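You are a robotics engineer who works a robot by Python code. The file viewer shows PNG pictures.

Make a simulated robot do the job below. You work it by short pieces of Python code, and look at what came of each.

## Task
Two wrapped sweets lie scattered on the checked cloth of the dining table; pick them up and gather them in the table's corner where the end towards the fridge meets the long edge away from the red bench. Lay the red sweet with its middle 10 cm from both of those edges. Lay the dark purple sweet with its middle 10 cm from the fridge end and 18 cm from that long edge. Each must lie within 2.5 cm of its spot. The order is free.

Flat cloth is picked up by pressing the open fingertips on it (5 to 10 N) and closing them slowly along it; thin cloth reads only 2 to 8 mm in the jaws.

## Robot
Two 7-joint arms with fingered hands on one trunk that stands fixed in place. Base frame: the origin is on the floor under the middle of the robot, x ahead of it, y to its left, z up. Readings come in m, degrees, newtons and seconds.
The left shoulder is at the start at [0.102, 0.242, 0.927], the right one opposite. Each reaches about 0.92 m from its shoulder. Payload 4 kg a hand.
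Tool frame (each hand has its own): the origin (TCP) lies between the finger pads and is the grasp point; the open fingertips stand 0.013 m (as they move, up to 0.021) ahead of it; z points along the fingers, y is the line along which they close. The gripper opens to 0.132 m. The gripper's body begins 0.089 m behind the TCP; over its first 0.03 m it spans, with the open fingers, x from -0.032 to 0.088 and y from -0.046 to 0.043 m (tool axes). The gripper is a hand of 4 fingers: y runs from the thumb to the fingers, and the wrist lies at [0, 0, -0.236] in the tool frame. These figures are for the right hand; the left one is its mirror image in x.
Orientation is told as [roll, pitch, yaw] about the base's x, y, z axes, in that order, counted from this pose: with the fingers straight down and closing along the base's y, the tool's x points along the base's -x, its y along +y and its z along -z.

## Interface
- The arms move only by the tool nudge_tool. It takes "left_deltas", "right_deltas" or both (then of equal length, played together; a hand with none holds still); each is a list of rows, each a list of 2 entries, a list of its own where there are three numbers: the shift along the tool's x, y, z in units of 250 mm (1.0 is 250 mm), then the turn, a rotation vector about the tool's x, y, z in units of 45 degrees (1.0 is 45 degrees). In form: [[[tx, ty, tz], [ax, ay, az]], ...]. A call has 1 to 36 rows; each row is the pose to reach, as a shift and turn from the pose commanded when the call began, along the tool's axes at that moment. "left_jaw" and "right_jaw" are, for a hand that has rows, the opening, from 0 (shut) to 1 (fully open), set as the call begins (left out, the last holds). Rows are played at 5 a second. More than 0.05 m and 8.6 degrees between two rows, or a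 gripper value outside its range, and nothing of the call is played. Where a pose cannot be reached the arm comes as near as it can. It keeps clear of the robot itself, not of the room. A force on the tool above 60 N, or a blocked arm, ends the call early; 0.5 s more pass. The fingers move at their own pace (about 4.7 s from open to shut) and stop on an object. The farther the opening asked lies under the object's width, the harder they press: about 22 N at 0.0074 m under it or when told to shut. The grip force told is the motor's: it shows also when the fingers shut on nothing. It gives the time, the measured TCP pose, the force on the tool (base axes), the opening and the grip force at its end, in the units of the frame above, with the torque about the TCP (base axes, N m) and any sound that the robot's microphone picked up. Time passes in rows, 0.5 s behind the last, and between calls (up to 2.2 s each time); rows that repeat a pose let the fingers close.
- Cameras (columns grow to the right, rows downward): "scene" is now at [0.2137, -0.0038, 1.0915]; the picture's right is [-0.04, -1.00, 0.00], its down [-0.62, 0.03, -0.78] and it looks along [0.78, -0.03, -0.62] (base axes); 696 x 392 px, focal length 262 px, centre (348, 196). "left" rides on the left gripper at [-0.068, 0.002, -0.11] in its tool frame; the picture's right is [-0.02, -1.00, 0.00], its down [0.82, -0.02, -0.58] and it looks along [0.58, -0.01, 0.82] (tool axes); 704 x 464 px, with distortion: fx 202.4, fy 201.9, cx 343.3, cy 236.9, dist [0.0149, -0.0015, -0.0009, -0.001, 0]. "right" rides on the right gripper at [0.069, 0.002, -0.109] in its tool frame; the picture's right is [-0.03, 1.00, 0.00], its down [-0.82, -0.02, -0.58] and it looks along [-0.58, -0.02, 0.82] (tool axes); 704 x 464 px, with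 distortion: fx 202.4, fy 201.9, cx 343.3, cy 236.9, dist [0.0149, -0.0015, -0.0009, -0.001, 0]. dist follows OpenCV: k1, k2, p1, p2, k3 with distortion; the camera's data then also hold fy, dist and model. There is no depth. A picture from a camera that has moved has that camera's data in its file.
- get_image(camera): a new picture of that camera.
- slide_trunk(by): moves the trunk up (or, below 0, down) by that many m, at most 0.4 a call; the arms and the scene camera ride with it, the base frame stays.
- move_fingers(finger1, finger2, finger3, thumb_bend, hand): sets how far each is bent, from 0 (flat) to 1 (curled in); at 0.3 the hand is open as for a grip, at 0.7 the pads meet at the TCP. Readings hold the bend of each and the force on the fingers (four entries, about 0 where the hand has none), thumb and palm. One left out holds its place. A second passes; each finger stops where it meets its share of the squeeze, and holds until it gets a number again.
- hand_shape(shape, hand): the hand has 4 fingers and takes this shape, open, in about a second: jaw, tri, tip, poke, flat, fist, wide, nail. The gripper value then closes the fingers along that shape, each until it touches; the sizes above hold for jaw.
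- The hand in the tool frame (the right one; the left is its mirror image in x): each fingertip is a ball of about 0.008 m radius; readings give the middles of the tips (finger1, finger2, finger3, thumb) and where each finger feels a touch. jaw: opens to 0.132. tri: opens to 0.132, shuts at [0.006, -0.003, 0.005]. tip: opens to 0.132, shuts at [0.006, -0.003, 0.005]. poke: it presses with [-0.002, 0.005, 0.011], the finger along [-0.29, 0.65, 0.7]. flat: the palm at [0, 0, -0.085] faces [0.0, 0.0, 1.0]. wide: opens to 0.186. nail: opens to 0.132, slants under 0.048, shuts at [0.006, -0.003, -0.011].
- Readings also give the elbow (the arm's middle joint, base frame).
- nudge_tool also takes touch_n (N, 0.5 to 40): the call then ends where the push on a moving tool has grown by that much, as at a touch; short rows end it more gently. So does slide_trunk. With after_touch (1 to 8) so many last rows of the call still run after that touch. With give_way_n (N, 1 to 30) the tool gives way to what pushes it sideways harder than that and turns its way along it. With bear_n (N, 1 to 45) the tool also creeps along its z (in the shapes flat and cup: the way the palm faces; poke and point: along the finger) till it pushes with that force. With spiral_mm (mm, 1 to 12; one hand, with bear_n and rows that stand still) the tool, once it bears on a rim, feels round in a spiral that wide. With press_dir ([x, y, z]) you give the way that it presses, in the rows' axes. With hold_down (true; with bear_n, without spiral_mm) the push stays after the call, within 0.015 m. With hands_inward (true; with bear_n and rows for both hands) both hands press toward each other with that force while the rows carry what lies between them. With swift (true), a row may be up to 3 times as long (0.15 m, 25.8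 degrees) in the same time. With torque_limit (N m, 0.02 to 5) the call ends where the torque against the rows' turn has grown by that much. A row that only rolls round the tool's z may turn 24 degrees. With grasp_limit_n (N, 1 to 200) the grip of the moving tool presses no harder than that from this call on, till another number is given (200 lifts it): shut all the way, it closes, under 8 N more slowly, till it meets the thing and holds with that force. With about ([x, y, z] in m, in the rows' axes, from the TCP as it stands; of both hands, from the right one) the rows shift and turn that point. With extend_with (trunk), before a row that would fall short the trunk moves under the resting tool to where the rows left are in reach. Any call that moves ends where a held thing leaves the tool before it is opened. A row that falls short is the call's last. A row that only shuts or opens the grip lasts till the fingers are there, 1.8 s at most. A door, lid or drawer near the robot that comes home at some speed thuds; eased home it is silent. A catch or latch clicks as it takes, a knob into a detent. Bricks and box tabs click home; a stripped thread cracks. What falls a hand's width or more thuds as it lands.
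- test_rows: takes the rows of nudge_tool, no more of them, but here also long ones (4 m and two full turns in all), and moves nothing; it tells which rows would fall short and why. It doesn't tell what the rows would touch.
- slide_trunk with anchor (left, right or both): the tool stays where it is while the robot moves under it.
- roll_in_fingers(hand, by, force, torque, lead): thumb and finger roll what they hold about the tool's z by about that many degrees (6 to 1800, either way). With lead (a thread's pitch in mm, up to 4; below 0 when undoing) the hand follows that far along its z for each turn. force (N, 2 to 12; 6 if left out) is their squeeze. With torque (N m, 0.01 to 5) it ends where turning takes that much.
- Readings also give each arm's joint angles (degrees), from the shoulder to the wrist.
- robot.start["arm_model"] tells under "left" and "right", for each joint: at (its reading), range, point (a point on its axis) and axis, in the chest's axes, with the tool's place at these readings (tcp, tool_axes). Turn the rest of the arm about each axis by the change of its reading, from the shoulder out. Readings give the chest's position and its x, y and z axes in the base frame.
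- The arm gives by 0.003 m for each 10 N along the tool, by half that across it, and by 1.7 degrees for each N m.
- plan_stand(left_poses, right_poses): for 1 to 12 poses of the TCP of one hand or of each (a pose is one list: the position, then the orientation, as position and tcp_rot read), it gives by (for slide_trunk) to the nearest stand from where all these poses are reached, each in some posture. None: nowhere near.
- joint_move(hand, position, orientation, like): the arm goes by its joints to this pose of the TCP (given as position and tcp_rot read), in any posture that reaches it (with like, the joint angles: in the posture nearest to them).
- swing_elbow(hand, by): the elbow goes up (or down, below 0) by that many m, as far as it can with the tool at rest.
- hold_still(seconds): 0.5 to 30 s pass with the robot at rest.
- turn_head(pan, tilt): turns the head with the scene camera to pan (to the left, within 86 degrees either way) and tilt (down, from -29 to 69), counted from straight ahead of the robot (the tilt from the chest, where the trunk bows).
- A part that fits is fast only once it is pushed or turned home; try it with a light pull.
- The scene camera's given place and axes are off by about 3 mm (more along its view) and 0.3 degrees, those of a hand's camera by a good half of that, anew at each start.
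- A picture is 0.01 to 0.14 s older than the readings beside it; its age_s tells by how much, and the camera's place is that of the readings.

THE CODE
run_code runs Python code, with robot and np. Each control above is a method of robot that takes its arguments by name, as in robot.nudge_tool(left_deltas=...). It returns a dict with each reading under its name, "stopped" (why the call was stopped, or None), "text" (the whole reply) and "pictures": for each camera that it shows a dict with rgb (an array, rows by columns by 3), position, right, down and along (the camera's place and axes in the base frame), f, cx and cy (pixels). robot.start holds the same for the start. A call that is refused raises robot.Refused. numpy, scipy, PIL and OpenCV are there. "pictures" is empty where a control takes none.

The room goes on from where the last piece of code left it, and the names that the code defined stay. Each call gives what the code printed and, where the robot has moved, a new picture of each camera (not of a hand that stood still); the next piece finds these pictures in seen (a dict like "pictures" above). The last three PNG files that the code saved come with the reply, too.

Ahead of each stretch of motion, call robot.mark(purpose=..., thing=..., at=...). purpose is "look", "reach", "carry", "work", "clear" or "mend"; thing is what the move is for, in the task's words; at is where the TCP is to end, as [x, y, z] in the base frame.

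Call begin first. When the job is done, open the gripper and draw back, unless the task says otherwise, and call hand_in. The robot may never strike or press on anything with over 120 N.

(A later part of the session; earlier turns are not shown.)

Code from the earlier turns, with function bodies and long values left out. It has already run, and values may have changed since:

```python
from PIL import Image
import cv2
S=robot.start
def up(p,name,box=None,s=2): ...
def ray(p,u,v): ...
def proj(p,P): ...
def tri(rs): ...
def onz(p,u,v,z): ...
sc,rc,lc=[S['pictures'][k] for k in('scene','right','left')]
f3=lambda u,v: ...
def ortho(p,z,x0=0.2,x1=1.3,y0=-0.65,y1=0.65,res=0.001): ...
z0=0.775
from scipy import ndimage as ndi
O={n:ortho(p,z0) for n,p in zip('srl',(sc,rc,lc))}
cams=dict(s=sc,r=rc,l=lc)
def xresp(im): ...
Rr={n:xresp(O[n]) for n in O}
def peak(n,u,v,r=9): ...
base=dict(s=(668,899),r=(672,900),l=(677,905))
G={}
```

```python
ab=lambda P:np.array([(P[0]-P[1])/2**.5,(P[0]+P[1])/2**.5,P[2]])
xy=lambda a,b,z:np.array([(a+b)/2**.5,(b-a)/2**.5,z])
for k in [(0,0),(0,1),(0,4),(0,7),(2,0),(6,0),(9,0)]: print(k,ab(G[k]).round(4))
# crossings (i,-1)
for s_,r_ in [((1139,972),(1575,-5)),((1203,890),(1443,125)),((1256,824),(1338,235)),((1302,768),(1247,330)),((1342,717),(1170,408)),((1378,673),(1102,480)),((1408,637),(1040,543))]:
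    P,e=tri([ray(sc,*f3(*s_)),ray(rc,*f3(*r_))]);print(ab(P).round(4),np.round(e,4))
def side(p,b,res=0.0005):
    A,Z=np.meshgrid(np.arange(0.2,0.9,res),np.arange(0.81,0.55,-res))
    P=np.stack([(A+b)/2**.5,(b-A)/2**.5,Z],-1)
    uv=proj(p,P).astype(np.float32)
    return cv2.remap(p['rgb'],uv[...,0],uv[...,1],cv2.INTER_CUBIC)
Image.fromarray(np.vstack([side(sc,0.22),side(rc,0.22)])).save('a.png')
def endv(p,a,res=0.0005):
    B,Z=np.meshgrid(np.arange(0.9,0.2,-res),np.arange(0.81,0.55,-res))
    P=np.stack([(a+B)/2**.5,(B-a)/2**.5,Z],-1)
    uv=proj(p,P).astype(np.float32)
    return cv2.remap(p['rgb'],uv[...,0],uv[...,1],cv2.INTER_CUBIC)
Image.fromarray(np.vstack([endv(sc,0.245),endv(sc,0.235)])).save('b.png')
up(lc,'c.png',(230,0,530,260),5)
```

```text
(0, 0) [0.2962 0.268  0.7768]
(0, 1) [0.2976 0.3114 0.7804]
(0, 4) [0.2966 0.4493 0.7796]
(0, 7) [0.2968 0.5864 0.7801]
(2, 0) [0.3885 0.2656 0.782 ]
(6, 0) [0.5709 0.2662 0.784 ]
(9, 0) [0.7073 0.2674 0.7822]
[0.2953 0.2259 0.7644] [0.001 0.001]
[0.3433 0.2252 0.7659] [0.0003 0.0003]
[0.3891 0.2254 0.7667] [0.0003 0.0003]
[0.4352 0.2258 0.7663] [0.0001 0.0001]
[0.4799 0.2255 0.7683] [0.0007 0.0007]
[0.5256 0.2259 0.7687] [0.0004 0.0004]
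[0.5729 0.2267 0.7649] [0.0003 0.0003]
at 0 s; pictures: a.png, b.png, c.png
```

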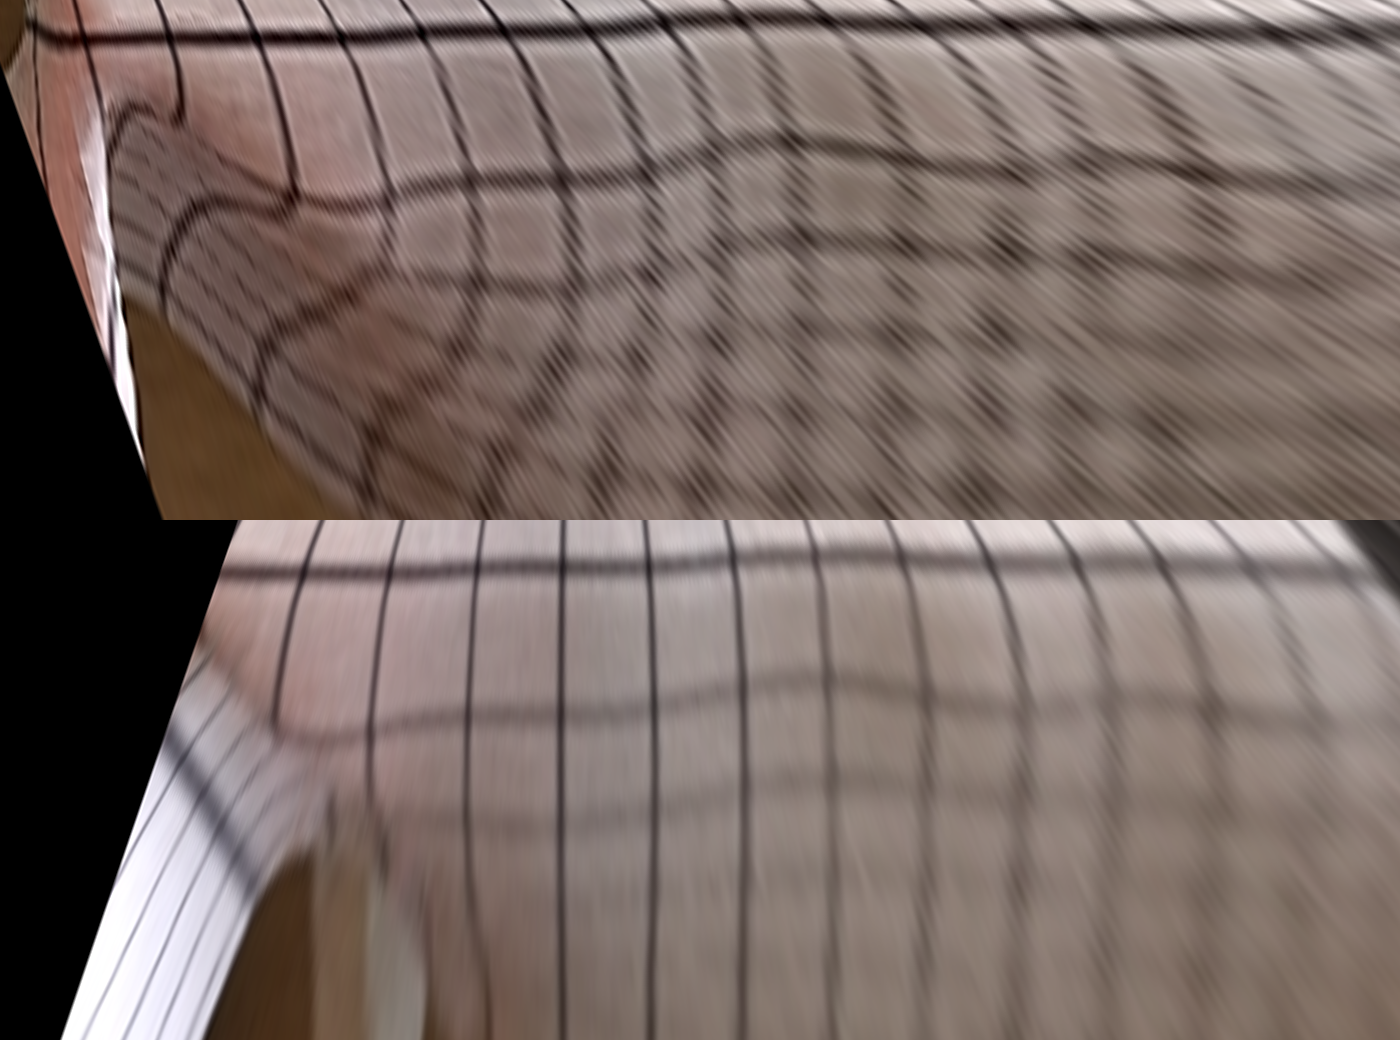

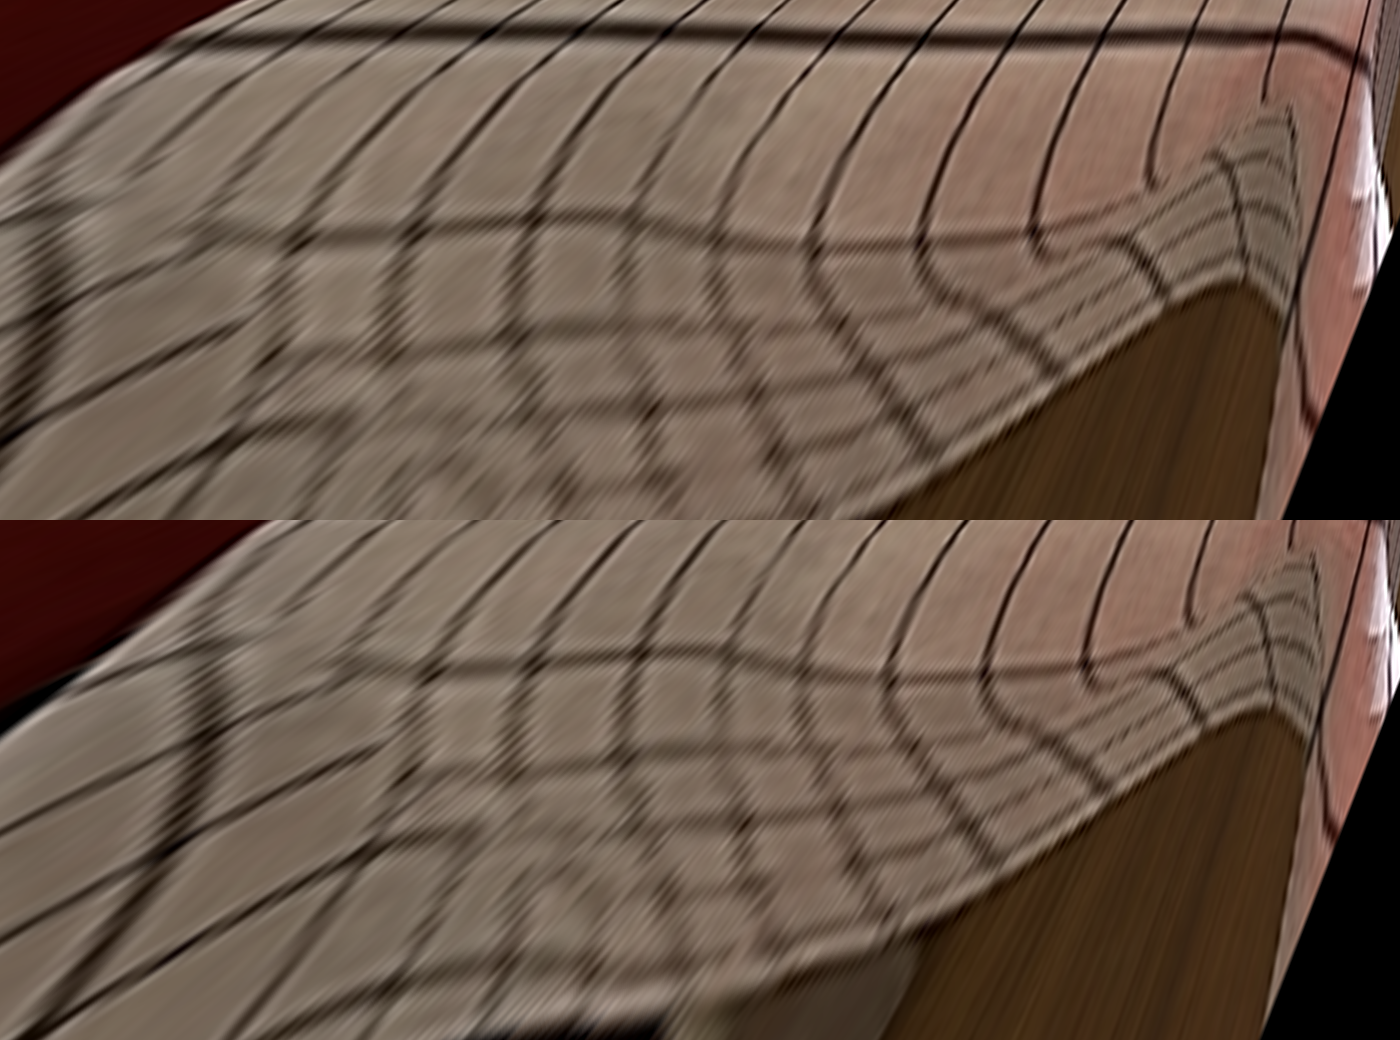

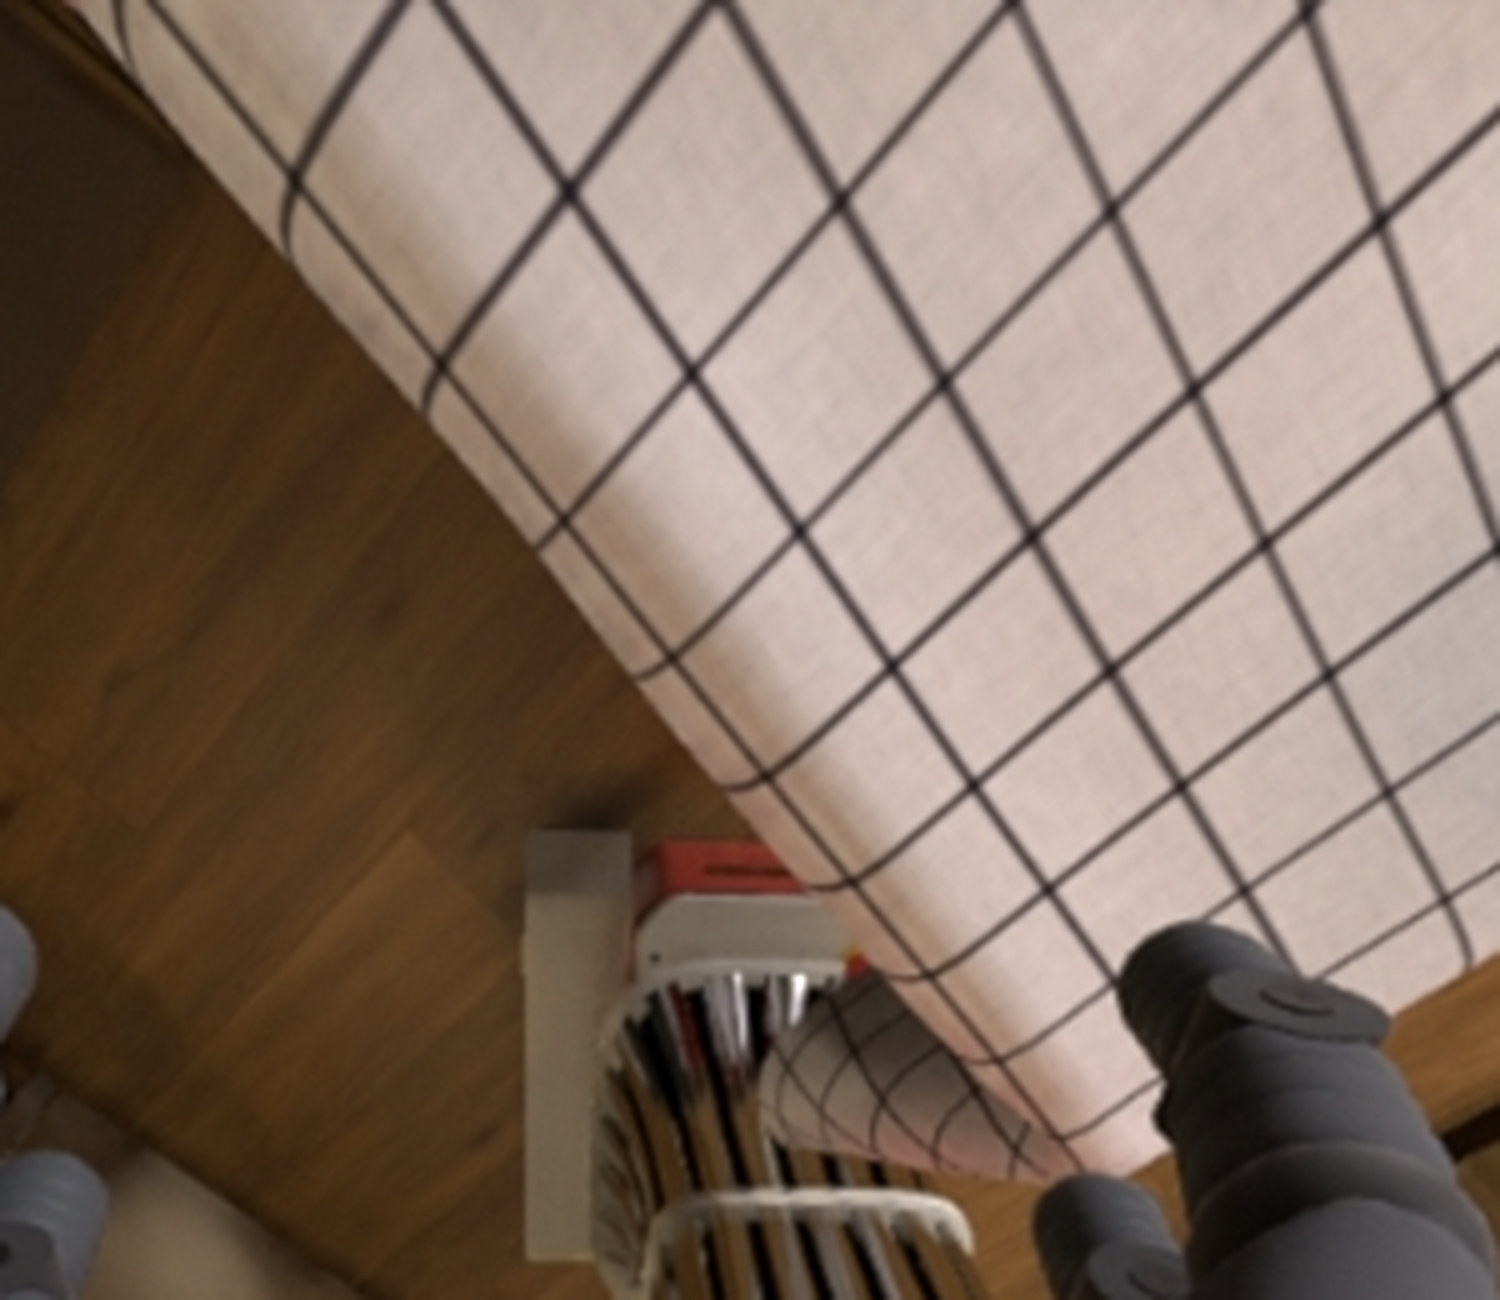

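```python
from scipy.spatial.transform import Rotation as Rot, Slerp
R0=np.diag([-1.,1,-1])
def Rof(rpy): return Rot.from_euler('xyz',rpy,degrees=True).as_matrix()@R0
def rows_from(p0,Rs,poses):
    return [[list(map(float,Rs.T@(np.array(p)-p0)/0.25)),list(map(float,Rot.from_matrix(Rs.T@R).as_rotvec(degrees=True)/45))] for p,R in poses]
p0=np.array(S['right_position']);Rs=Rof(S['right_tcp_rot'])
for nm,P,yaws in [('red',[0.738,-0.08,0.785],[64,-116]),('purple',[0.786,-0.252,0.785],[-65,115]),('redT',[0.477,-0.016,0.785],[64,45,0,-45,-116]),('purT',[0.534,0.04,0.785],[-65,-45,0,115,135])]:
    for y in yaws:
        print(nm,y,robot.plan_stand(right_poses=[P+[0,0,y]])['text'])
        r=robot.test_rows(right_deltas=rows_from(p0,Rs,[(np.array(P)+[0,0,0.06],Rof([0,0,y])),(P,Rof([0,0,y]))]))
        print('   ',r['text'])
up(rc,'a.png',(320,240,450,300),10)
```

```text
red 64 by: None
    every row is in reach
right fingertips at the last pose, as now bent (base frame): [[0.663, -0.064, 0.781], [0.679, -0.032, 0.781], [0.812, -0.096, 0.781], [0.796, -0.129, 0.781]]
red -116 by: None
    every row is in reach
right fingertips at the last pose, as now bent (base frame): [[0.812, -0.096, 0.781], [0.796, -0.129, 0.781], [0.663, -0.064, 0.781], [0.679, -0.032, 0.781]]
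purple -65 by: None
    right hand would fall short: row 1, 2 (row 1: the arm is stretched; short by 0.023 m and 5.0 degrees; the last pose is in reach with the trunk moved by -0.05 m; with extend_with the robot looks for a place from which the rows are in reach)
right fingertips at the last pose, as now bent (base frame): [[0.845, -0.205, 0.781], [0.86, -0.237, 0.781], [0.726, -0.3, 0.781], [0.711, -0.267, 0.781]]
purple 115 by: None
    right hand would fall short: row 1, 2 (row 1: joint 7 at its end (1 is at the shoulder); short by 0.041 m and 15.0 degrees; the last pose is in reach with the trunk moved by -0.05 m; with extend_with the robot looks for a place from which the rows are in reach)
right fingertips at the last pose, as now bent (base frame): [[0.726, -0.3, 0.781], [0.711, -0.267, 0.781], [0.845, -0.205, 0.781], [0.86, -0.237, 0.781]]
redT 64 by: 0.0
    every row is in reach
right fingertips at the last pose, as now bent (base frame): [[0.402, 0.0, 0.781], [0.418, 0.032, 0.781], [0.551, -0.033, 0.781], [0.535, -0.065, 0.781]]
redT 45 by: 0.0
    every row is in reach
right fingertips at the last pose, as now bent (base frame): [[0.412, 0.023, 0.781], [0.437, 0.049, 0.781], [0.542, -0.056, 0.781], [0.516, -0.081, 0.781]]
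redT 0 by: 0.0
    every row is in reach
right fingertips at the last pose, as now bent (base frame): [[0.459, 0.058, 0.781], [0.495, 0.058, 0.781], [0.495, -0.09, 0.781], [0.459, -0.09, 0.781]]
redT -45 by: 0.0
    every row is in reach
right fingertips at the last pose, as now bent (base frame): [[0.516, 0.049, 0.781], [0.542, 0.023, 0.781], [0.437, -0.081, 0.781], [0.412, -0.056, 0.781]]
redT -116 by: 0.0
    every row is in reach
right fingertips at the last pose, as now bent (base frame): [[0.551, -0.033, 0.781], [0.535, -0.065, 0.781], [0.402, 0.0, 0.781], [0.418, 0.032, 0.781]]
purT -65 by: 0.0
    every row is in reach
right fingertips at the last pose, as now bent (base frame): [[0.593, 0.087, 0.781], [0.608, 0.055, 0.781], [0.474, -0.008, 0.781], [0.459, 0.025, 0.781]]
purT -45 by: 0.0
    every row is in reach
right fingertips at the last pose, as now bent (base frame): [[0.573, 0.105, 0.781], [0.599, 0.079, 0.781], [0.494, -0.025, 0.781], [0.469, 0.0, 0.781]]
purT 0 by: 0.0
    every row is in reach
right fingertips at the last pose, as now bent (base frame): [[0.516, 0.114, 0.781], [0.552, 0.114, 0.781], [0.552, -0.034, 0.781], [0.516, -0.034, 0.781]]
purT 115 by: 0.0
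    every row is in reach
right fingertips at the last pose, as now bent (base frame): [[0.474, -0.008, 0.781], [0.459, 0.025, 0.781], [0.593, 0.087, 0.781], [0.608, 0.055, 0.781]]
purT 135 by: 0.0
    every row is in reach
right fingertips at the last pose, as now bent (base frame): [[0.494, -0.025, 0.781], [0.469, 0.0, 0.781], [0.573, 0.105, 0.781], [0.599, 0.079, 0.781]]
at 0 s; pictures: scene, a.png
```

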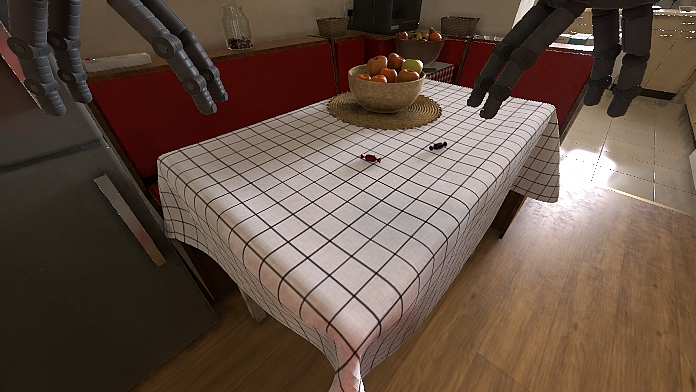

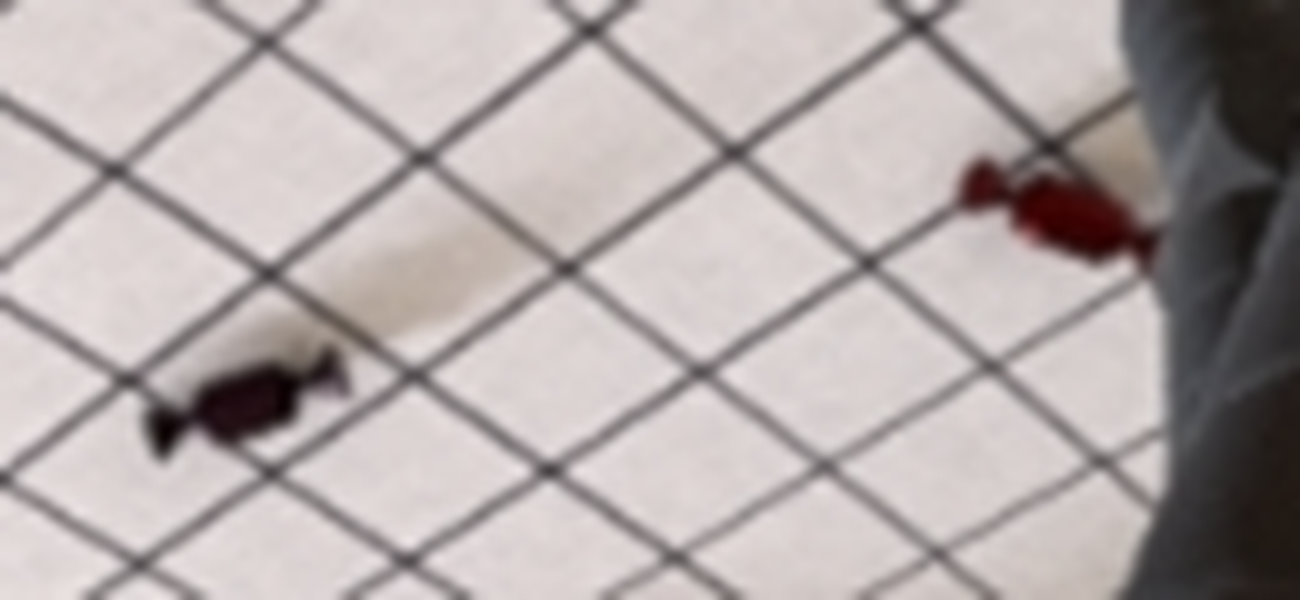

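```python
for x in (0.76,0.77,0.78,0.79,0.80,0.82,0.84):
  for z in (0.775,0.84):
    r=robot.test_rows(right_deltas=rows_from(p0,Rs,[([x,-0.255,z],Rof([0,0,-65]))]))
    print(x,z,r['text'].split('\n')[0][:220])
zc=0.785
for nm,p,pts in [('red s',sc,[(330+31.5,120+36.3),(330+40.5,120+38.2),(330+49.5,120+40.3)]),('pur s',sc,[(330+100.3,120+28.3),(330+108.3,120+26.2),(330+116,120+23.8)]),
                 ('red r',rc,[(320+97.2,240+18.5),(320+107.2,240+22),(320+115,240+24.7)]),('pur r',rc,[(320+33.8,240+37.3),(320+24.6,240+40.3),(320+15.5,240+43.2)])]:
    Q=[onz(p,u-.5,v-.5,zc) for u,v in pts];d=Q[2]-Q[0]
    print(nm,np.round(Q[1],4),np.degrees(np.arctan2(d[1],d[0])),np.linalg.norm(d))
```

```text
0.76 0.775 every row is in reach
0.76 0.84 every row is in reach
0.77 0.775 every row is in reach
0.77 0.84 every row is in reach
0.78 0.775 every row is in reach
0.78 0.84 right hand would fall short: row 1 (row 1: the arm is stretched; short by 0.015 m and 3.0 degrees; no clear posture reaches the last pose from here; it does with the tool turned by [13.0, -27.0, 0.0] degrees about the ba
0.79 0.775 right hand would fall short: row 1 (row 1: the arm is stretched; short by 0.014 m and 3.0 degrees; the last pose is in reach with the trunk moved by -0.05 m; with extend_with the robot looks for a place from which the ro
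0.79 0.84 right hand would fall short: row 1 (row 1: the arm is stretched; short by 0.027 m and 5.0 degrees; no clear posture reaches the last pose from here; it does with the tool turned by [13.0, -27.0, 0.0] degrees about the ba
0.8 0.775 right hand would fall short: row 1 (row 1: the arm is stretched; short by 0.027 m and 5.0 degrees; no clear posture reaches the last pose from here; it does with the tool turned by [13.0, -27.0, 0.0] degrees about the ba
0.8 0.84 right hand would fall short: row 1 (row 1: the arm is stretched; short by 0.04 m and 8.0 degrees; no clear posture reaches the last pose from here; it does with the tool turned by [13.0, -27.0, 0.0] degrees about the bas
0.82 0.775 right hand would fall short: row 1 (row 1: the arm is stretched; short by 0.053 m and 9.0 degrees; no clear posture reaches the last pose from here; it does with the tool turned by [13.0, -27.0, 0.0] degrees about the ba
0.82 0.84 right hand would fall short: row 1 (row 1: the arm is stretched; short by 0.063 m and 12.0 degrees; no clear posture reaches the last pose from here; it does with the tool turned by [13.0, -27.0, 0.0] degrees about the b
0.84 0.775 right hand would fall short: row 1 (row 1: the arm is stretched; short by 0.078 m and 13.0 degrees; no clear posture reaches the last pose from here; it does with the tool turned by [-10.0, -28.0, 0.0] degrees about the 
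0.84 0.84 right hand would fall short: row 1 (row 1: the arm is stretched; short by 0.087 m and 16.0 degrees; no clear posture reaches the last pose from here; with extend_with the robot looks for a place from which the rows are i
red s [ 0.7374 -0.0778  0.785 ] -116.75681826021899 0.04409772852221479
pur s [ 0.7881 -0.2519  0.785 ] -64.97492351510341 0.05103948723997887
red r [ 0.7332 -0.0823  0.785 ] 65.67180805914805 0.04401334405917213
pur r [ 0.7834 -0.254   0.785 ] -66.53663901658206 0.04475544510312612
at 0 s; pictures: scene
```

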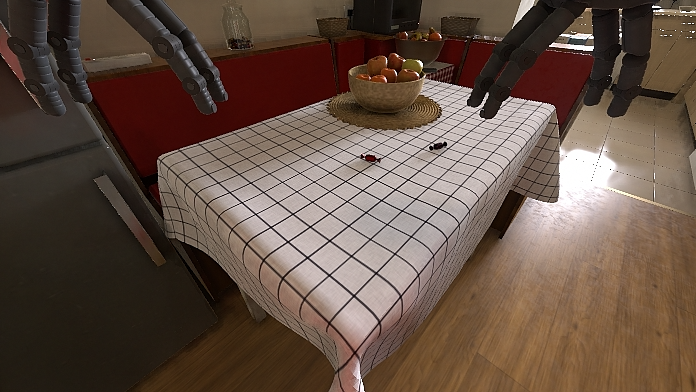

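```python
cur=dict(p=np.array(S['right_position'],float),R=Rof(S['right_tcp_rot']))
def show(r):
    for k in ('stopped','clock','right_position','right_tcp_rot','right_force','right_gripper_width','right_grasp_force','right_finger forces','right_fingertips','right_joint angles','right_elbow'):
        print(k,r.get(k))
    print(r['text'].split('clock')[0][:600])
def play(poses,**kw):
    global last
    r=robot.nudge_tool(right_deltas=rows_from(cur['p'],cur['R'],poses),**kw)
    if r['stopped'] or 'bear_n' in kw:
        cur['p']=np.array(r['right_position'],float);cur['R']=Rof(r['right_tcp_rot'])
    else:
        cur['p']=np.array(poses[-1][0],float);cur['R']=poses[-1][1]
    last=r
    return r
def bez(ctrl,R1,n,r0=0.,r1=1.):
    C=np.array([cur['p']]+[np.array(c,float) for c in ctrl])
    from math import comb
    m=len(C)-1;t=np.linspace(0,1,400)
    B=sum(comb(m,i)*((1-t)**(m-i)*t**i)[:,None]*C[i] for i in range(m+1))
    L=np.r_[0,np.cumsum(np.linalg.norm(np.diff(B,axis=0),axis=1))];L/=L[-1]
    sl=Slerp([0,1],Rot.from_matrix([cur['R'],R1]));out=[]
    for k in range(1,n+1):
        s=k/n;s=s*s*(3-2*s)
        out.append((np.array([np.interp(s,L,B[:,i]) for i in range(3)]),sl(np.clip((s-r0)/(r1-r0),0,1)).as_matrix()))
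    return out
red=np.array([0.7345,-0.0805,0.785]);Rred=Rof([0,0,64.5])
off=np.array([0.006,-0.003,-0.011])
g=red-Rred@off
robot.mark(purpose='reach',thing='red sweet',at=list(map(float,g)))
r=robot.hand_shape(shape='nail',hand='right');show(r)
pre=g+[0,0,0.055]
r=play(bez([pre+[-0.03,-0.02,0.10],pre],Rred,15),right_jaw=0.032/0.132);show(r)
```

```text
stopped None
clock 0.9
right_position [0.5148, -0.2476, 0.988]
right_tcp_rot [0.0, 0.0, 0.0]
right_force [0.2, 0.6, -0.2]
right_gripper_width 0.1316
right_grasp_force 0.1
right_finger forces [0.1, 0.0, 0.0, 0.0, 0.0, 0.0]
right_fingertips [[0.0178, 0.0737, 0.0058], [-0.0181, 0.0744, 0.0039], [-0.0178, -0.0741, 0.0049], [0.018, -0.0742, 0.0047]]
right_joint angles [141.2, 45.2, -85.0, 94.0, 116.9, -115.3, -34.1]
right_elbow [0.3261, -0.4711, 1.0758]

stopped None
clock 5.0
right_position [0.7344, -0.0746, 0.8292]
right_tcp_rot [0.1, 0.3, 64.3]
right_force [0.3, -0.5, 0.8]
right_gripper_width 0.0319
right_grasp_force 0.1
right_finger forces [0.0, 0.1, 0.1, 0.0, 0.0, 0.0]
right_fingertips [[0.0182, 0.0243, -0.0112], [-0.0177, 0.0241, -0.0119], [-0.0183, -0.0243, -0.0105], [0.0178, -0.024, -0.0106]]
right_joint angles [123.4, 1.7, -97.5, 34.4, 104.0, -98.4, -121.5]
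right_elbow [0.4474, -0.2257, 1.0148]
at 5 s; pictures: scene, right
```

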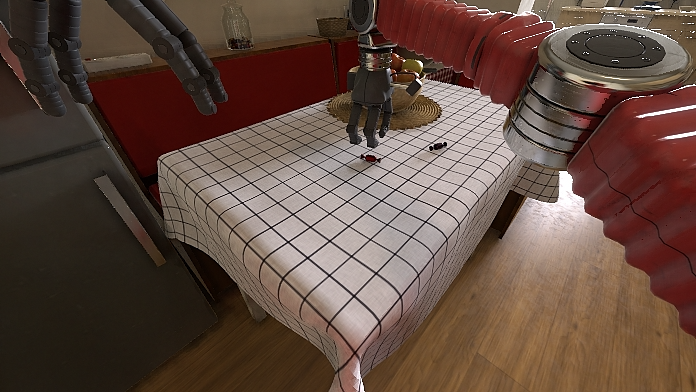

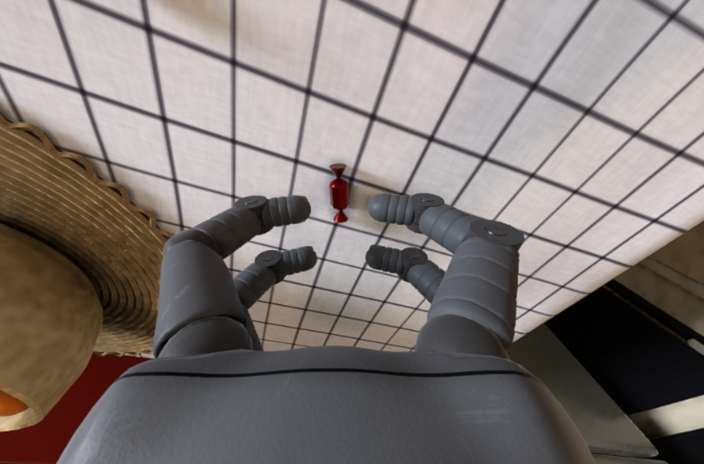

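```python
r1=seen['right']
up(r1,'a.png',(280,150,400,280),9)
im=r1['rgb'].astype(int)
m=(im[...,1]<75)
m[:160]=0;m[228:]=0;m[:,:325]=0;m[:,354:]=0
m&=(im[...,0]>im[...,1]+12)
for v in range(160,228,2):
    u=np.where(m[v])[0]
    if len(u):
        A=onz(r1,u.min()-.5,v,0.785);B=onz(r1,u.max()+.5,v,0.785)
        print(v,u.min(),u.max(),((A+B)/2).round(4),round(np.linalg.norm(A-B),4))
print(tri([ray(r1,339.5,194),ray(rc,320+106.7,240+21.5)]))
print(tri([ray(r1,339.5,194),ray(sc,330+40,120+37.7)]))
# table height from crossings
O['n']=ortho(r1,z0);Rr['n']=xresp(O['n']);cams['n']=r1
for k in [(7,2),(7,3),(7,4),(8,3),(8,4),(6,3),(6,2),(5,3),(5,2)]:
    rs=[]
    for n in 'rn':
        o=cams[n]['position'];d=G[k]+[0,0,.002]-o;Q=o+d*(z0-o[2])/d[2]
        q=peak(n,(0.65-Q[1])*1000,(1.3-Q[0])*1000)
        if q:
            d=np.array([1.3-q[1]*.001,0.65-q[0]*.001,z0])-o;rs.append((o,d/np.linalg.norm(d)))
    if len(rs)==2:
        P,e=tri(rs);print(k,P.round(4),np.round(e,4),G[k].round(4))
```

```text
164 336 341 [ 0.7246 -0.0995  0.785 ] 0.0044
166 331 345 [ 0.7256 -0.0984  0.785 ] 0.0112
168 331 344 [ 0.7266 -0.0972  0.785 ] 0.0105
170 332 343 [ 0.7273 -0.0959  0.785 ] 0.009
172 332 342 [ 0.7283 -0.0948  0.785 ] 0.0083
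174 335 342 [ 0.7281 -0.0929  0.785 ] 0.0061
176 336 341 [ 0.7288 -0.0916  0.785 ] 0.0046
178 336 342 [ 0.7292 -0.09    0.785 ] 0.0054
180 333 345 [ 0.7299 -0.0887  0.785 ] 0.0101
182 331 348 [ 0.7303 -0.0871  0.785 ] 0.014
184 330 349 [ 0.731  -0.0857  0.785 ] 0.0157
186 330 349 [ 0.7318 -0.0842  0.785 ] 0.0158
188 330 350 [ 0.7322 -0.0826  0.785 ] 0.0166
190 331 349 [ 0.733  -0.0811  0.785 ] 0.0152
192 331 349 [ 0.7338 -0.0796  0.785 ] 0.0152
194 332 350 [ 0.7339 -0.0777  0.785 ] 0.0153
196 332 350 [ 0.7347 -0.0762  0.785 ] 0.0154
198 332 350 [ 0.7355 -0.0747  0.785 ] 0.0155
200 332 349 [ 0.7367 -0.0733  0.785 ] 0.0148
202 332 349 [ 0.7375 -0.0717  0.785 ] 0.0149
204 333 349 [ 0.738  -0.0699  0.785 ] 0.0142
206 333 346 [ 0.7399 -0.0688  0.785 ] 0.0117
208 335 345 [ 0.7404 -0.067   0.785 ] 0.0093
210 339 342 [ 0.741  -0.0651  0.785 ] 0.0034
212 338 343 [ 0.7418 -0.0635  0.785 ] 0.0051
214 336 344 [ 0.7431 -0.0619  0.785 ] 0.0077
216 335 346 [ 0.7437 -0.06    0.785 ] 0.0104
218 334 347 [ 0.7446 -0.0582  0.785 ] 0.0122
220 337 346 [ 0.7447 -0.0561  0.785 ] 0.0088
222 336 341 [ 0.748  -0.0555  0.785 ] 0.0053
224 336 336 [ 0.751  -0.0547  0.785 ] 0.0009
(array([ 0.7357375 , -0.07910315,  0.78240573]), [np.float64(0.0016937373540411673), np.float64(0.0016937373540411018)])
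(array([ 0.73500867, -0.07803259,  0.78599899]), [np.float64(0.0006363951478296793), np.float64(0.0006363951478297147)])
(7, 3) [ 0.7233 -0.1486  0.7722] [0.0016 0.0016] [ 0.7229 -0.1498  0.7761]
(7, 4) [ 0.756  -0.1157  0.7724] [0.0017 0.0017] [ 0.7557 -0.117   0.776 ]
(8, 3) [ 0.757  -0.1818  0.7708] [0.0013 0.0013] [ 0.755  -0.1825  0.7765]
(8, 4) [ 0.7907 -0.1485  0.7703] [0.0014 0.0014] [ 0.7882 -0.1497  0.7763]
(6, 3) [ 0.6904 -0.116   0.7736] [0.0017 0.0017] [ 0.6911 -0.1171  0.7756]
(5, 3) [ 0.6576 -0.0839  0.7745] [0.0018 0.0018] [ 0.6588 -0.0846  0.7752]
(5, 2) [ 0.625  -0.1164  0.7741] [0.0018 0.0018] [ 0.6238 -0.1181  0.7783]
at 5 s; pictures: a.png
```

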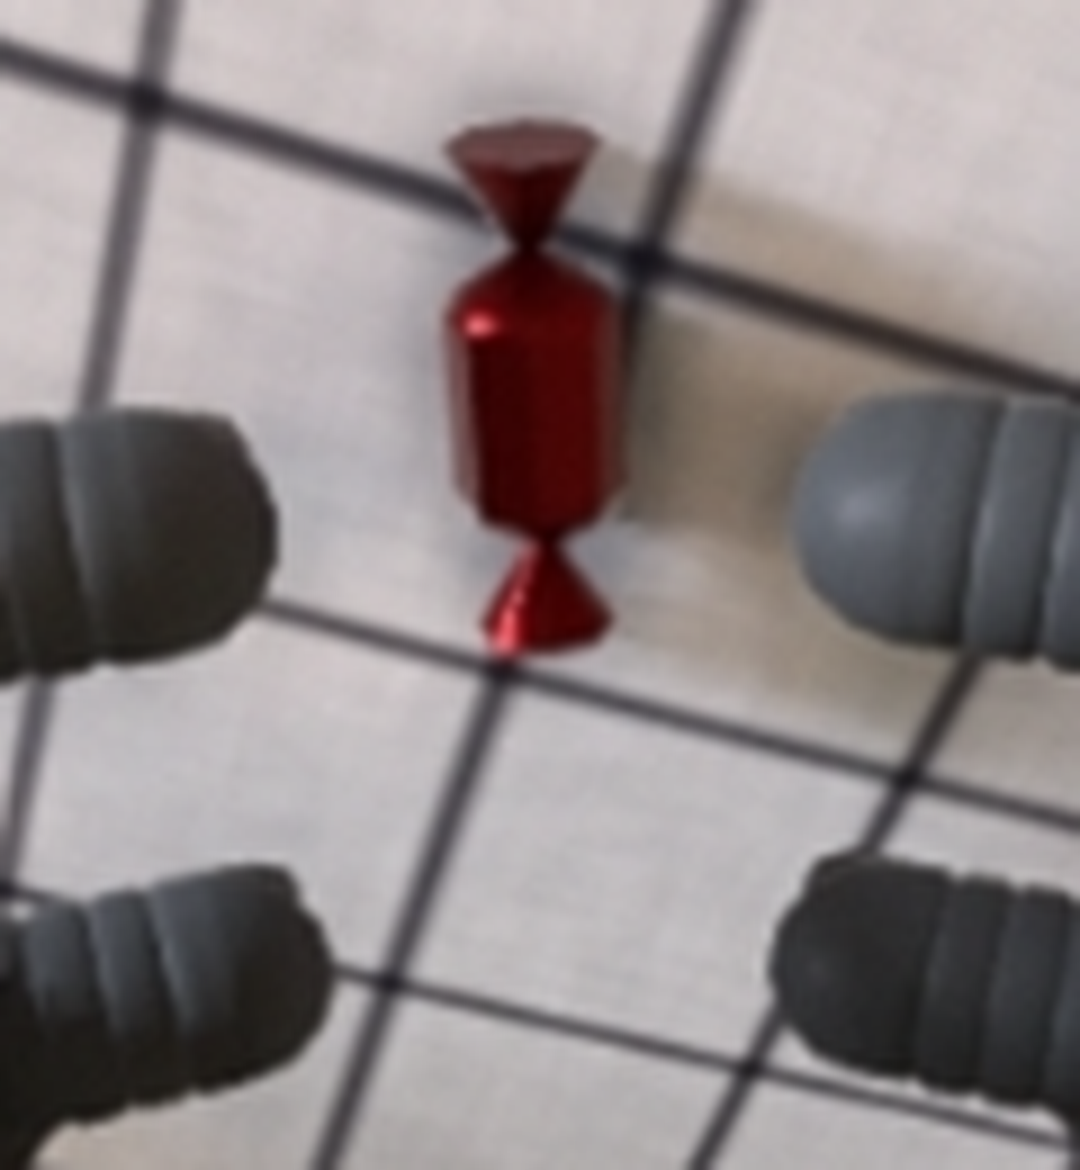

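```python
Pm=np.array(last['right_position'])+Rof(last['right_tcp_rot'])@np.array([0.018,0.0001,-0.011])
print(proj(r1,Pm))
off=np.array([0.018,0,-0.011])
red=np.array([0.7345,-0.0785,0.784])
g=red-Rred@off
robot.mark(purpose='reach',thing='red sweet',at=list(map(float,g)))
r=play(bez([g+[0,0,0.035],g+[0,0,0.007]],Rred,6));show(r)
r=play([(cur['p'],cur['R'])]*5,bear_n=3);show(r)
```

```text
[341.11145151 208.94278881]
stopped None
clock 6.6
right_position [0.7431, -0.0632, 0.7815]
right_tcp_rot [0.0, 0.3, 64.3]
right_force [-0.2, 0.3, 1.1]
right_gripper_width 0.0319
right_grasp_force 0.0
right_finger forces [0.0, 0.1, 0.0, 0.1, 0.1, 0.0]
right_fingertips [[0.0182, 0.0243, -0.0112], [-0.0177, 0.0241, -0.0119], [-0.0183, -0.0243, -0.0105], [0.0178, -0.024, -0.0106]]
right_joint angles [118.9, 0.0, -97.3, 32.8, 101.5, -94.9, -121.5]
right_elbow [0.45, -0.2094, 0.9856]

stopped None
clock 7.8
right_position [0.7404, -0.0618, 0.7755]
right_tcp_rot [0.0, 0.3, 64.3]
right_force [-0.4, -0.2, 1.7]
right_gripper_width 0.032
right_grasp_force 0.1
right_finger forces [0.0, 0.1, 0.1, 0.1, 0.1, 0.1]
right_fingertips [[0.0182, 0.0243, -0.0112], [-0.0177, 0.0241, -0.0119], [-0.0183, -0.0243, -0.0105], [0.0178, -0.024, -0.0106]]
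right_joint angles [118.5, 0.2, -97.3, 33.3, 101.3, -94.5, -121.4]
right_elbow [0.4512, -0.2134, 0.9849]
at 8 s; pictures: scene, right
```

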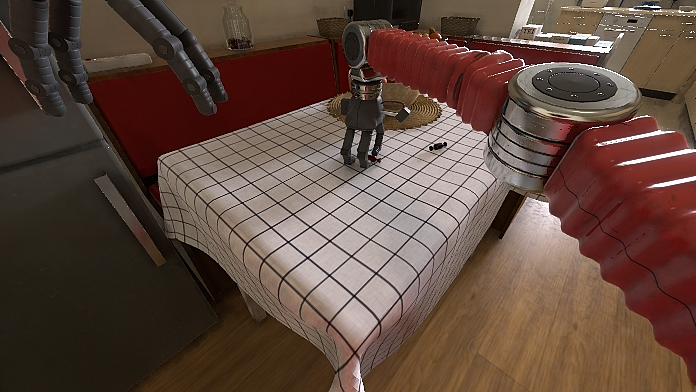

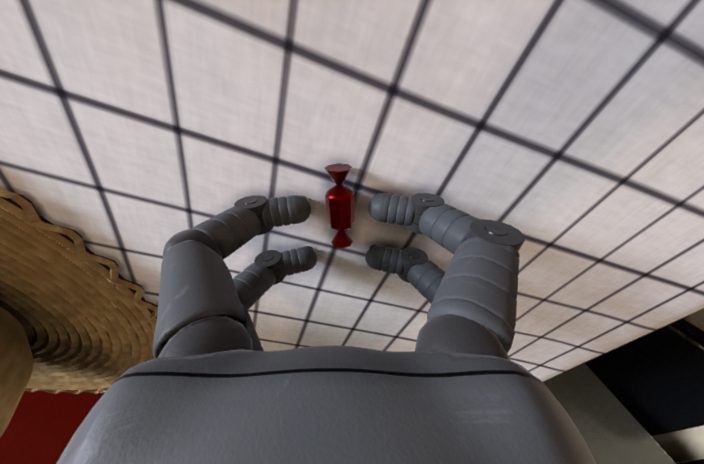

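```python
r=play([(cur['p'],cur['R'])]*9,right_jaw=0,grasp_limit_n=5,bear_n=3);show(r);print(r['text'])
up(r['pictures']['right'] if 'right' in r['pictures'] else robot.get_image(camera='right')['pictures']['right'],'a.png',(260,140,420,300),6)
```

```text
stopped None
clock 12.6
right_position [0.7417, -0.0642, 0.7754]
right_tcp_rot [0.0, 0.2, 64.6]
right_force [0.6, 0.1, 3.3]
right_gripper_width 0.0027
right_grasp_force 5.6
right_finger forces [5.1, 0.0, 0.0, 0.1, 5.1, 0.0]
right_fingertips [[0.0187, 0.0133, -0.0108], [-0.0168, 0.0048, -0.01], [-0.0185, -0.005, -0.0105], [0.0181, -0.0136, -0.0112]]
right_joint angles [118.5, 0.4, -97.1, 33.6, 101.1, -94.4, -121.6]
right_elbow [0.4501, -0.2119, 0.9799]

clock: 12.6
left_position: [0.5039, 0.2021, 1.0008]
left_tcp_rot: [0.0, 0.1, -0.1]
left_force: [-0.2, -0.1, 0.9]
left_mean force: [0.03, -0.01, 0.11]
left_torque: [-0.02, -0.01, -0.04]
left_gripper_width: 0.1316
left_grasp_force: 0.0
left_shape: jaw
left_bend: [0.3, 0.3, 0.3, 0.3]
left_finger forces: [0.0, 0.0, 0.1, 0.0, 0.0, 0.0]
left_fingertips: [[-0.0182, 0.0747, 0.005], [0.0186, 0.0736, 0.0053], [0.0178, -0.0744, 0.0047], [-0.0172, -0.0742, 0.0049]]
left_joint angles: [141.1, 39.9, -82.4, 93.8, -60.8, 115.2, -27.7]
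left_elbow: [0.3444, 0.4466, 1.0873]
right_position: [0.7417, -0.0642, 0.7754]
right_tcp_rot: [0.0, 0.2, 64.6]
right_force: [0.6, 0.1, 3.3]
right_mean force: [0.48, -0.16, 2.89]
right_torque: [0.07, -0.02, 0.01]
right_gripper_width: 0.0027
right_grasp_force: 5.6
right_shape: nail
right_bend: [0.72, 0.75, 0.75, 0.57]
right_finger forces: [5.1, 0.0, 0.0, 0.1, 5.1, 0.0]
right_fingertips: [[0.0187, 0.0133, -0.0108], [-0.0168, 0.0048, -0.01], [-0.0185, -0.005, -0.0105], [0.0181, -0.0136, -0.0112]]
right_touch: [[0.0178, 0.0065, -0.0117], -, -, [0.0182, -0.0066, -0.0101]]
right_joint angles: [118.5, 0.4, -97.1, 33.6, 101.1, -94.4, -121.6]
right_elbow: [0.4501, -0.2119, 0.9799]
right joints allow a turn about the tool's z of: [290.0, -50.0]
trunk travel left (down, up): [-0.159, 0.597]
chest position: [0.085, 0.0004, 0.9336]
chest axes: [[0.9472, 0.0, -0.3207], [0.0, 1.0, 0.0], [0.3207, 0.0, 0.9472]]
head pan, tilt: [-2.5, 38.5]
at 13 s; pictures: scene, right, a.png
```

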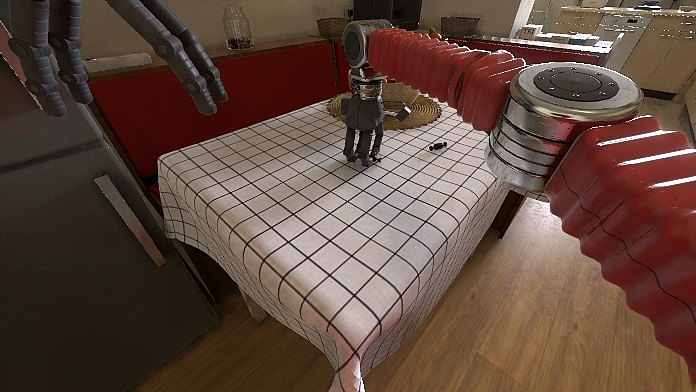

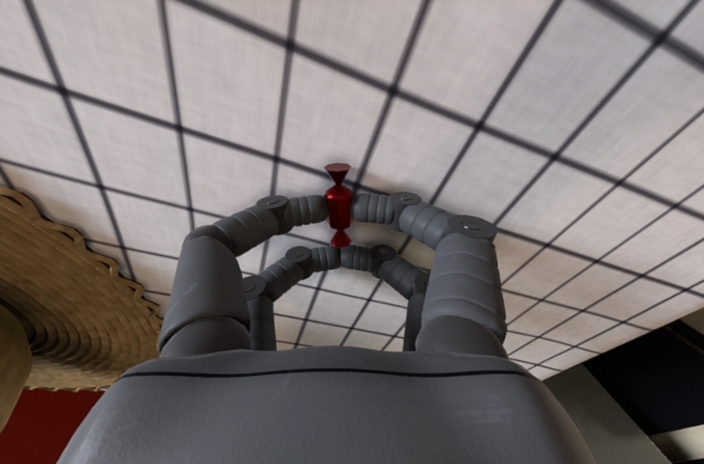

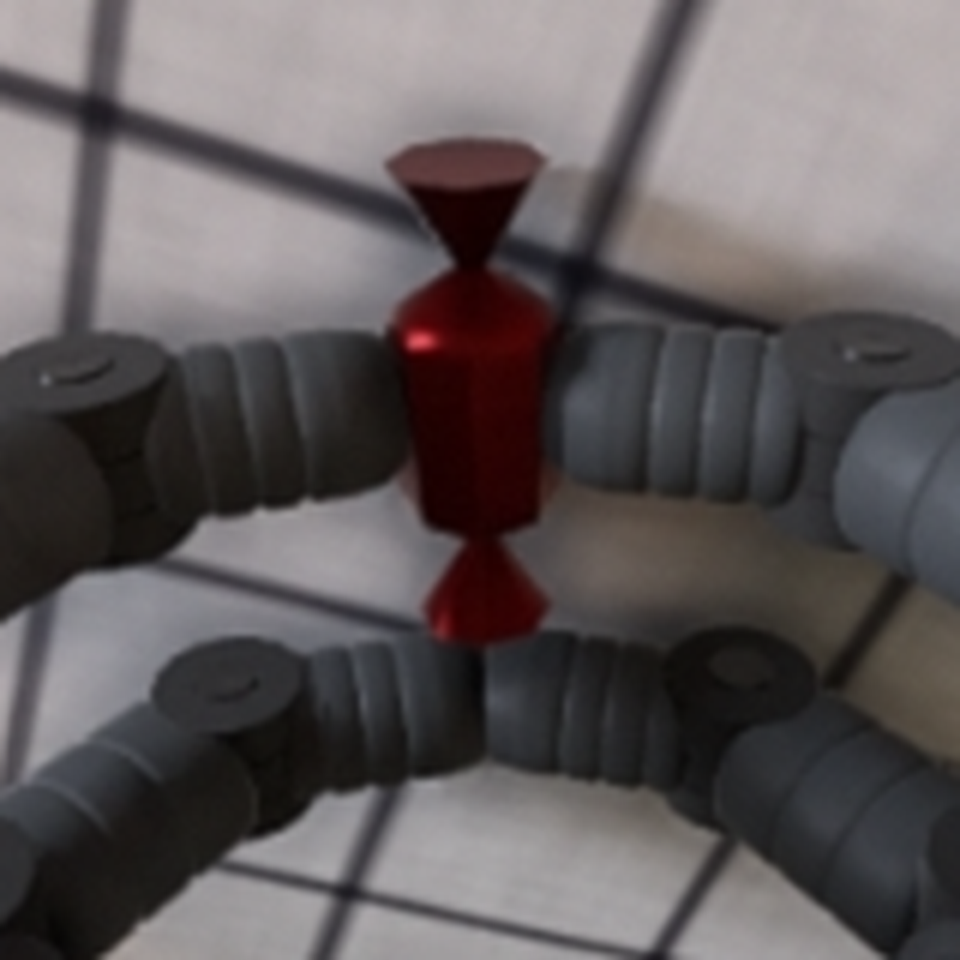

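```python
aE,bE=0.249,0.226
Tred=xy(aE+.10,bE+.10,0.7865);Tpur=xy(aE+.10,bE+.18,0.7865)
Rp=Rof([0,0,0])
def carry(T,R1,n=14,h=0.008,lift=(0,0,0.008)):
    g=T-R1@off
    p,R=cur['p'].copy(),cur['R']
    ups=[(p+np.array(lift)*k,R) for k in (1,2,3)]
    cur['p']=ups[-1][0]
    rest=bez([cur['p']+np.array(lift)*6,g+[0,0,0.09],g+[0,0,h]],R1,n,0.05,0.92)
    cur['p']=p
    return g,ups+rest
g,poses=carry(Tred,Rp)
t=robot.test_rows(right_deltas=rows_from(cur['p'],cur['R'],poses))['text'];print(t)
if t.startswith('every'):
    robot.mark(purpose='carry',thing='red sweet',at=list(map(float,g)))
    r=play(poses);show(r)
```

```text
every row is in reach
right fingertips at the last pose, as now bent (base frame): [[0.477, -0.001, 0.794], [0.513, -0.009, 0.793], [0.513, -0.019, 0.793], [0.477, -0.027, 0.794]]
stopped None
clock 16.4
right_position [0.4963, -0.0152, 0.7843]
right_tcp_rot [0.0, 0.0, -0.1]
right_force [0.5, -0.4, -0.8]
right_gripper_width 0.0026
right_grasp_force 5.0
right_finger forces [4.9, 0.0, 0.1, 0.0, 5.1, 0.0]
right_fingertips [[0.0187, 0.0133, -0.0108], [-0.0178, 0.0051, -0.0095], [-0.0175, -0.0062, -0.0106], [0.0181, -0.0136, -0.0112]]
right_joint angles [129.5, 20.0, -98.2, 104.9, 108.7, -84.2, -7.2]
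right_elbow [0.4233, -0.3325, 1.0453]
at 16 s; pictures: scene, right
```

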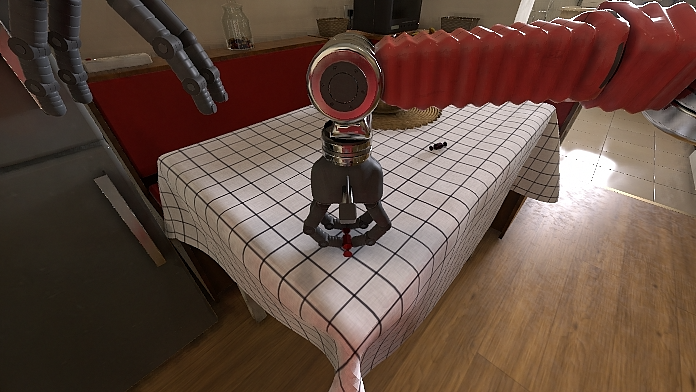

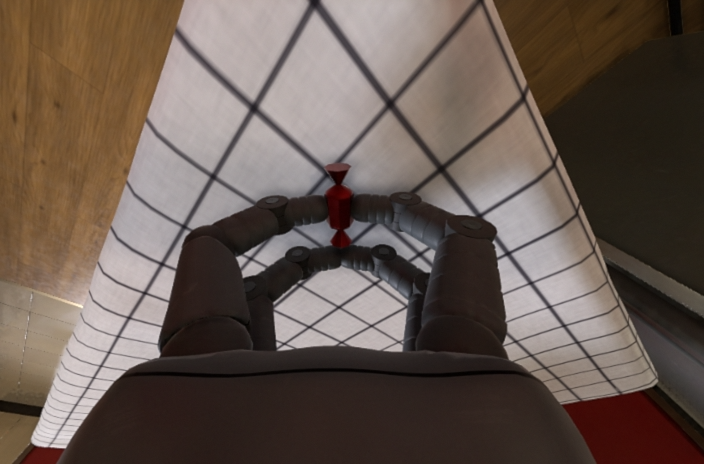

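```python
r2=seen['right']
for uv in [(175,29),(147,119),(127,181),(98,262),(80,308),(33,442)]: print('long',ab(onz(r2,*uv,0.778)).round(4))
for uv in [(493,0),(529,88),(558,152),(580,208),(612,278),(657,382)]: print('end',ab(onz(r2,*uv,0.778)).round(4))
print('sweet',ab(np.array(last['right_position'])+Rof(last['right_tcp_rot'])@off))
```

```text
long [0.3426 0.2305 0.778 ]
long [0.385  0.2311 0.778 ]
long [0.4274 0.2317 0.778 ]
long [0.5136 0.2318 0.778 ]
long [0.591  0.2311 0.778 ]
long [1.2473 0.2352 0.778 ]
end [0.2515 0.315  0.778 ]
end [0.2517 0.3538 0.778 ]
end [0.2511 0.3947 0.778 ]
end [0.252  0.4424 0.778 ]
end [0.2516 0.5345 0.778 ]
end [0.2531 0.8279 0.778 ]
sweet [0.348935   0.32748338 0.7953    ]
at 16 s; pictures: none, as the robot has not moved
```

```python
p=cur['p'].copy()
r=play([(p-[0,0,d],Rp) for d in (0.003,0.0055,0.007,0.008,0.009,0.0095)],touch_n=2.5);show(r)
if r['right_position'][2]<0.7775 or r['stopped']:
    robot.mark(purpose='clear',thing='red sweet',at=list(map(float,cur['p']+[0,0,0.04])))
    r=play([(cur['p'],cur['R'])],right_jaw=0.034/0.132);show(r)
```

```text
stopped stopped in row 5 (right hand): the force on the tool changed by as much as was asked; the commanded pose now lies on the row's line, as far along as the tool got
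clock 18.0
right_position [0.4959, -0.0149, 0.7757]
right_tcp_rot [0.0, -0.1, -0.1]
right_force [0.4, -1.0, 2.2]
right_gripper_width 0.0026
right_grasp_force 4.8
right_finger forces [4.9, 0.0, 0.1, 0.0, 5.0, 0.0]
right_fingertips [[0.0187, 0.0133, -0.0108], [-0.0181, 0.0045, -0.0103], [-0.0175, -0.0062, -0.0106], [0.0181, -0.0136, -0.0112]]
right_joint angles [128.8, 19.9, -98.5, 105.3, 107.8, -83.6, -6.8]
right_elbow [0.4241, -0.3358, 1.0397]

stopped None
clock 19.1
right_position [0.4955, -0.0148, 0.7756]
right_tcp_rot [0.0, 0.0, -0.1]
right_force [0.5, 0.5, 0.5]
right_gripper_width 0.0332
right_grasp_force 0.1
right_finger forces [0.0, 0.1, 0.0, 0.0, 0.1, 0.1]
right_fingertips [[0.0183, 0.0252, -0.0102], [-0.018, 0.0245, -0.011], [-0.0179, -0.0251, -0.011], [0.0182, -0.0246, -0.0107]]
right_joint angles [128.8, 19.9, -98.5, 105.3, 107.9, -83.7, -6.8]
right_elbow [0.4241, -0.3358, 1.0397]
at 19 s; pictures: scene, right
```

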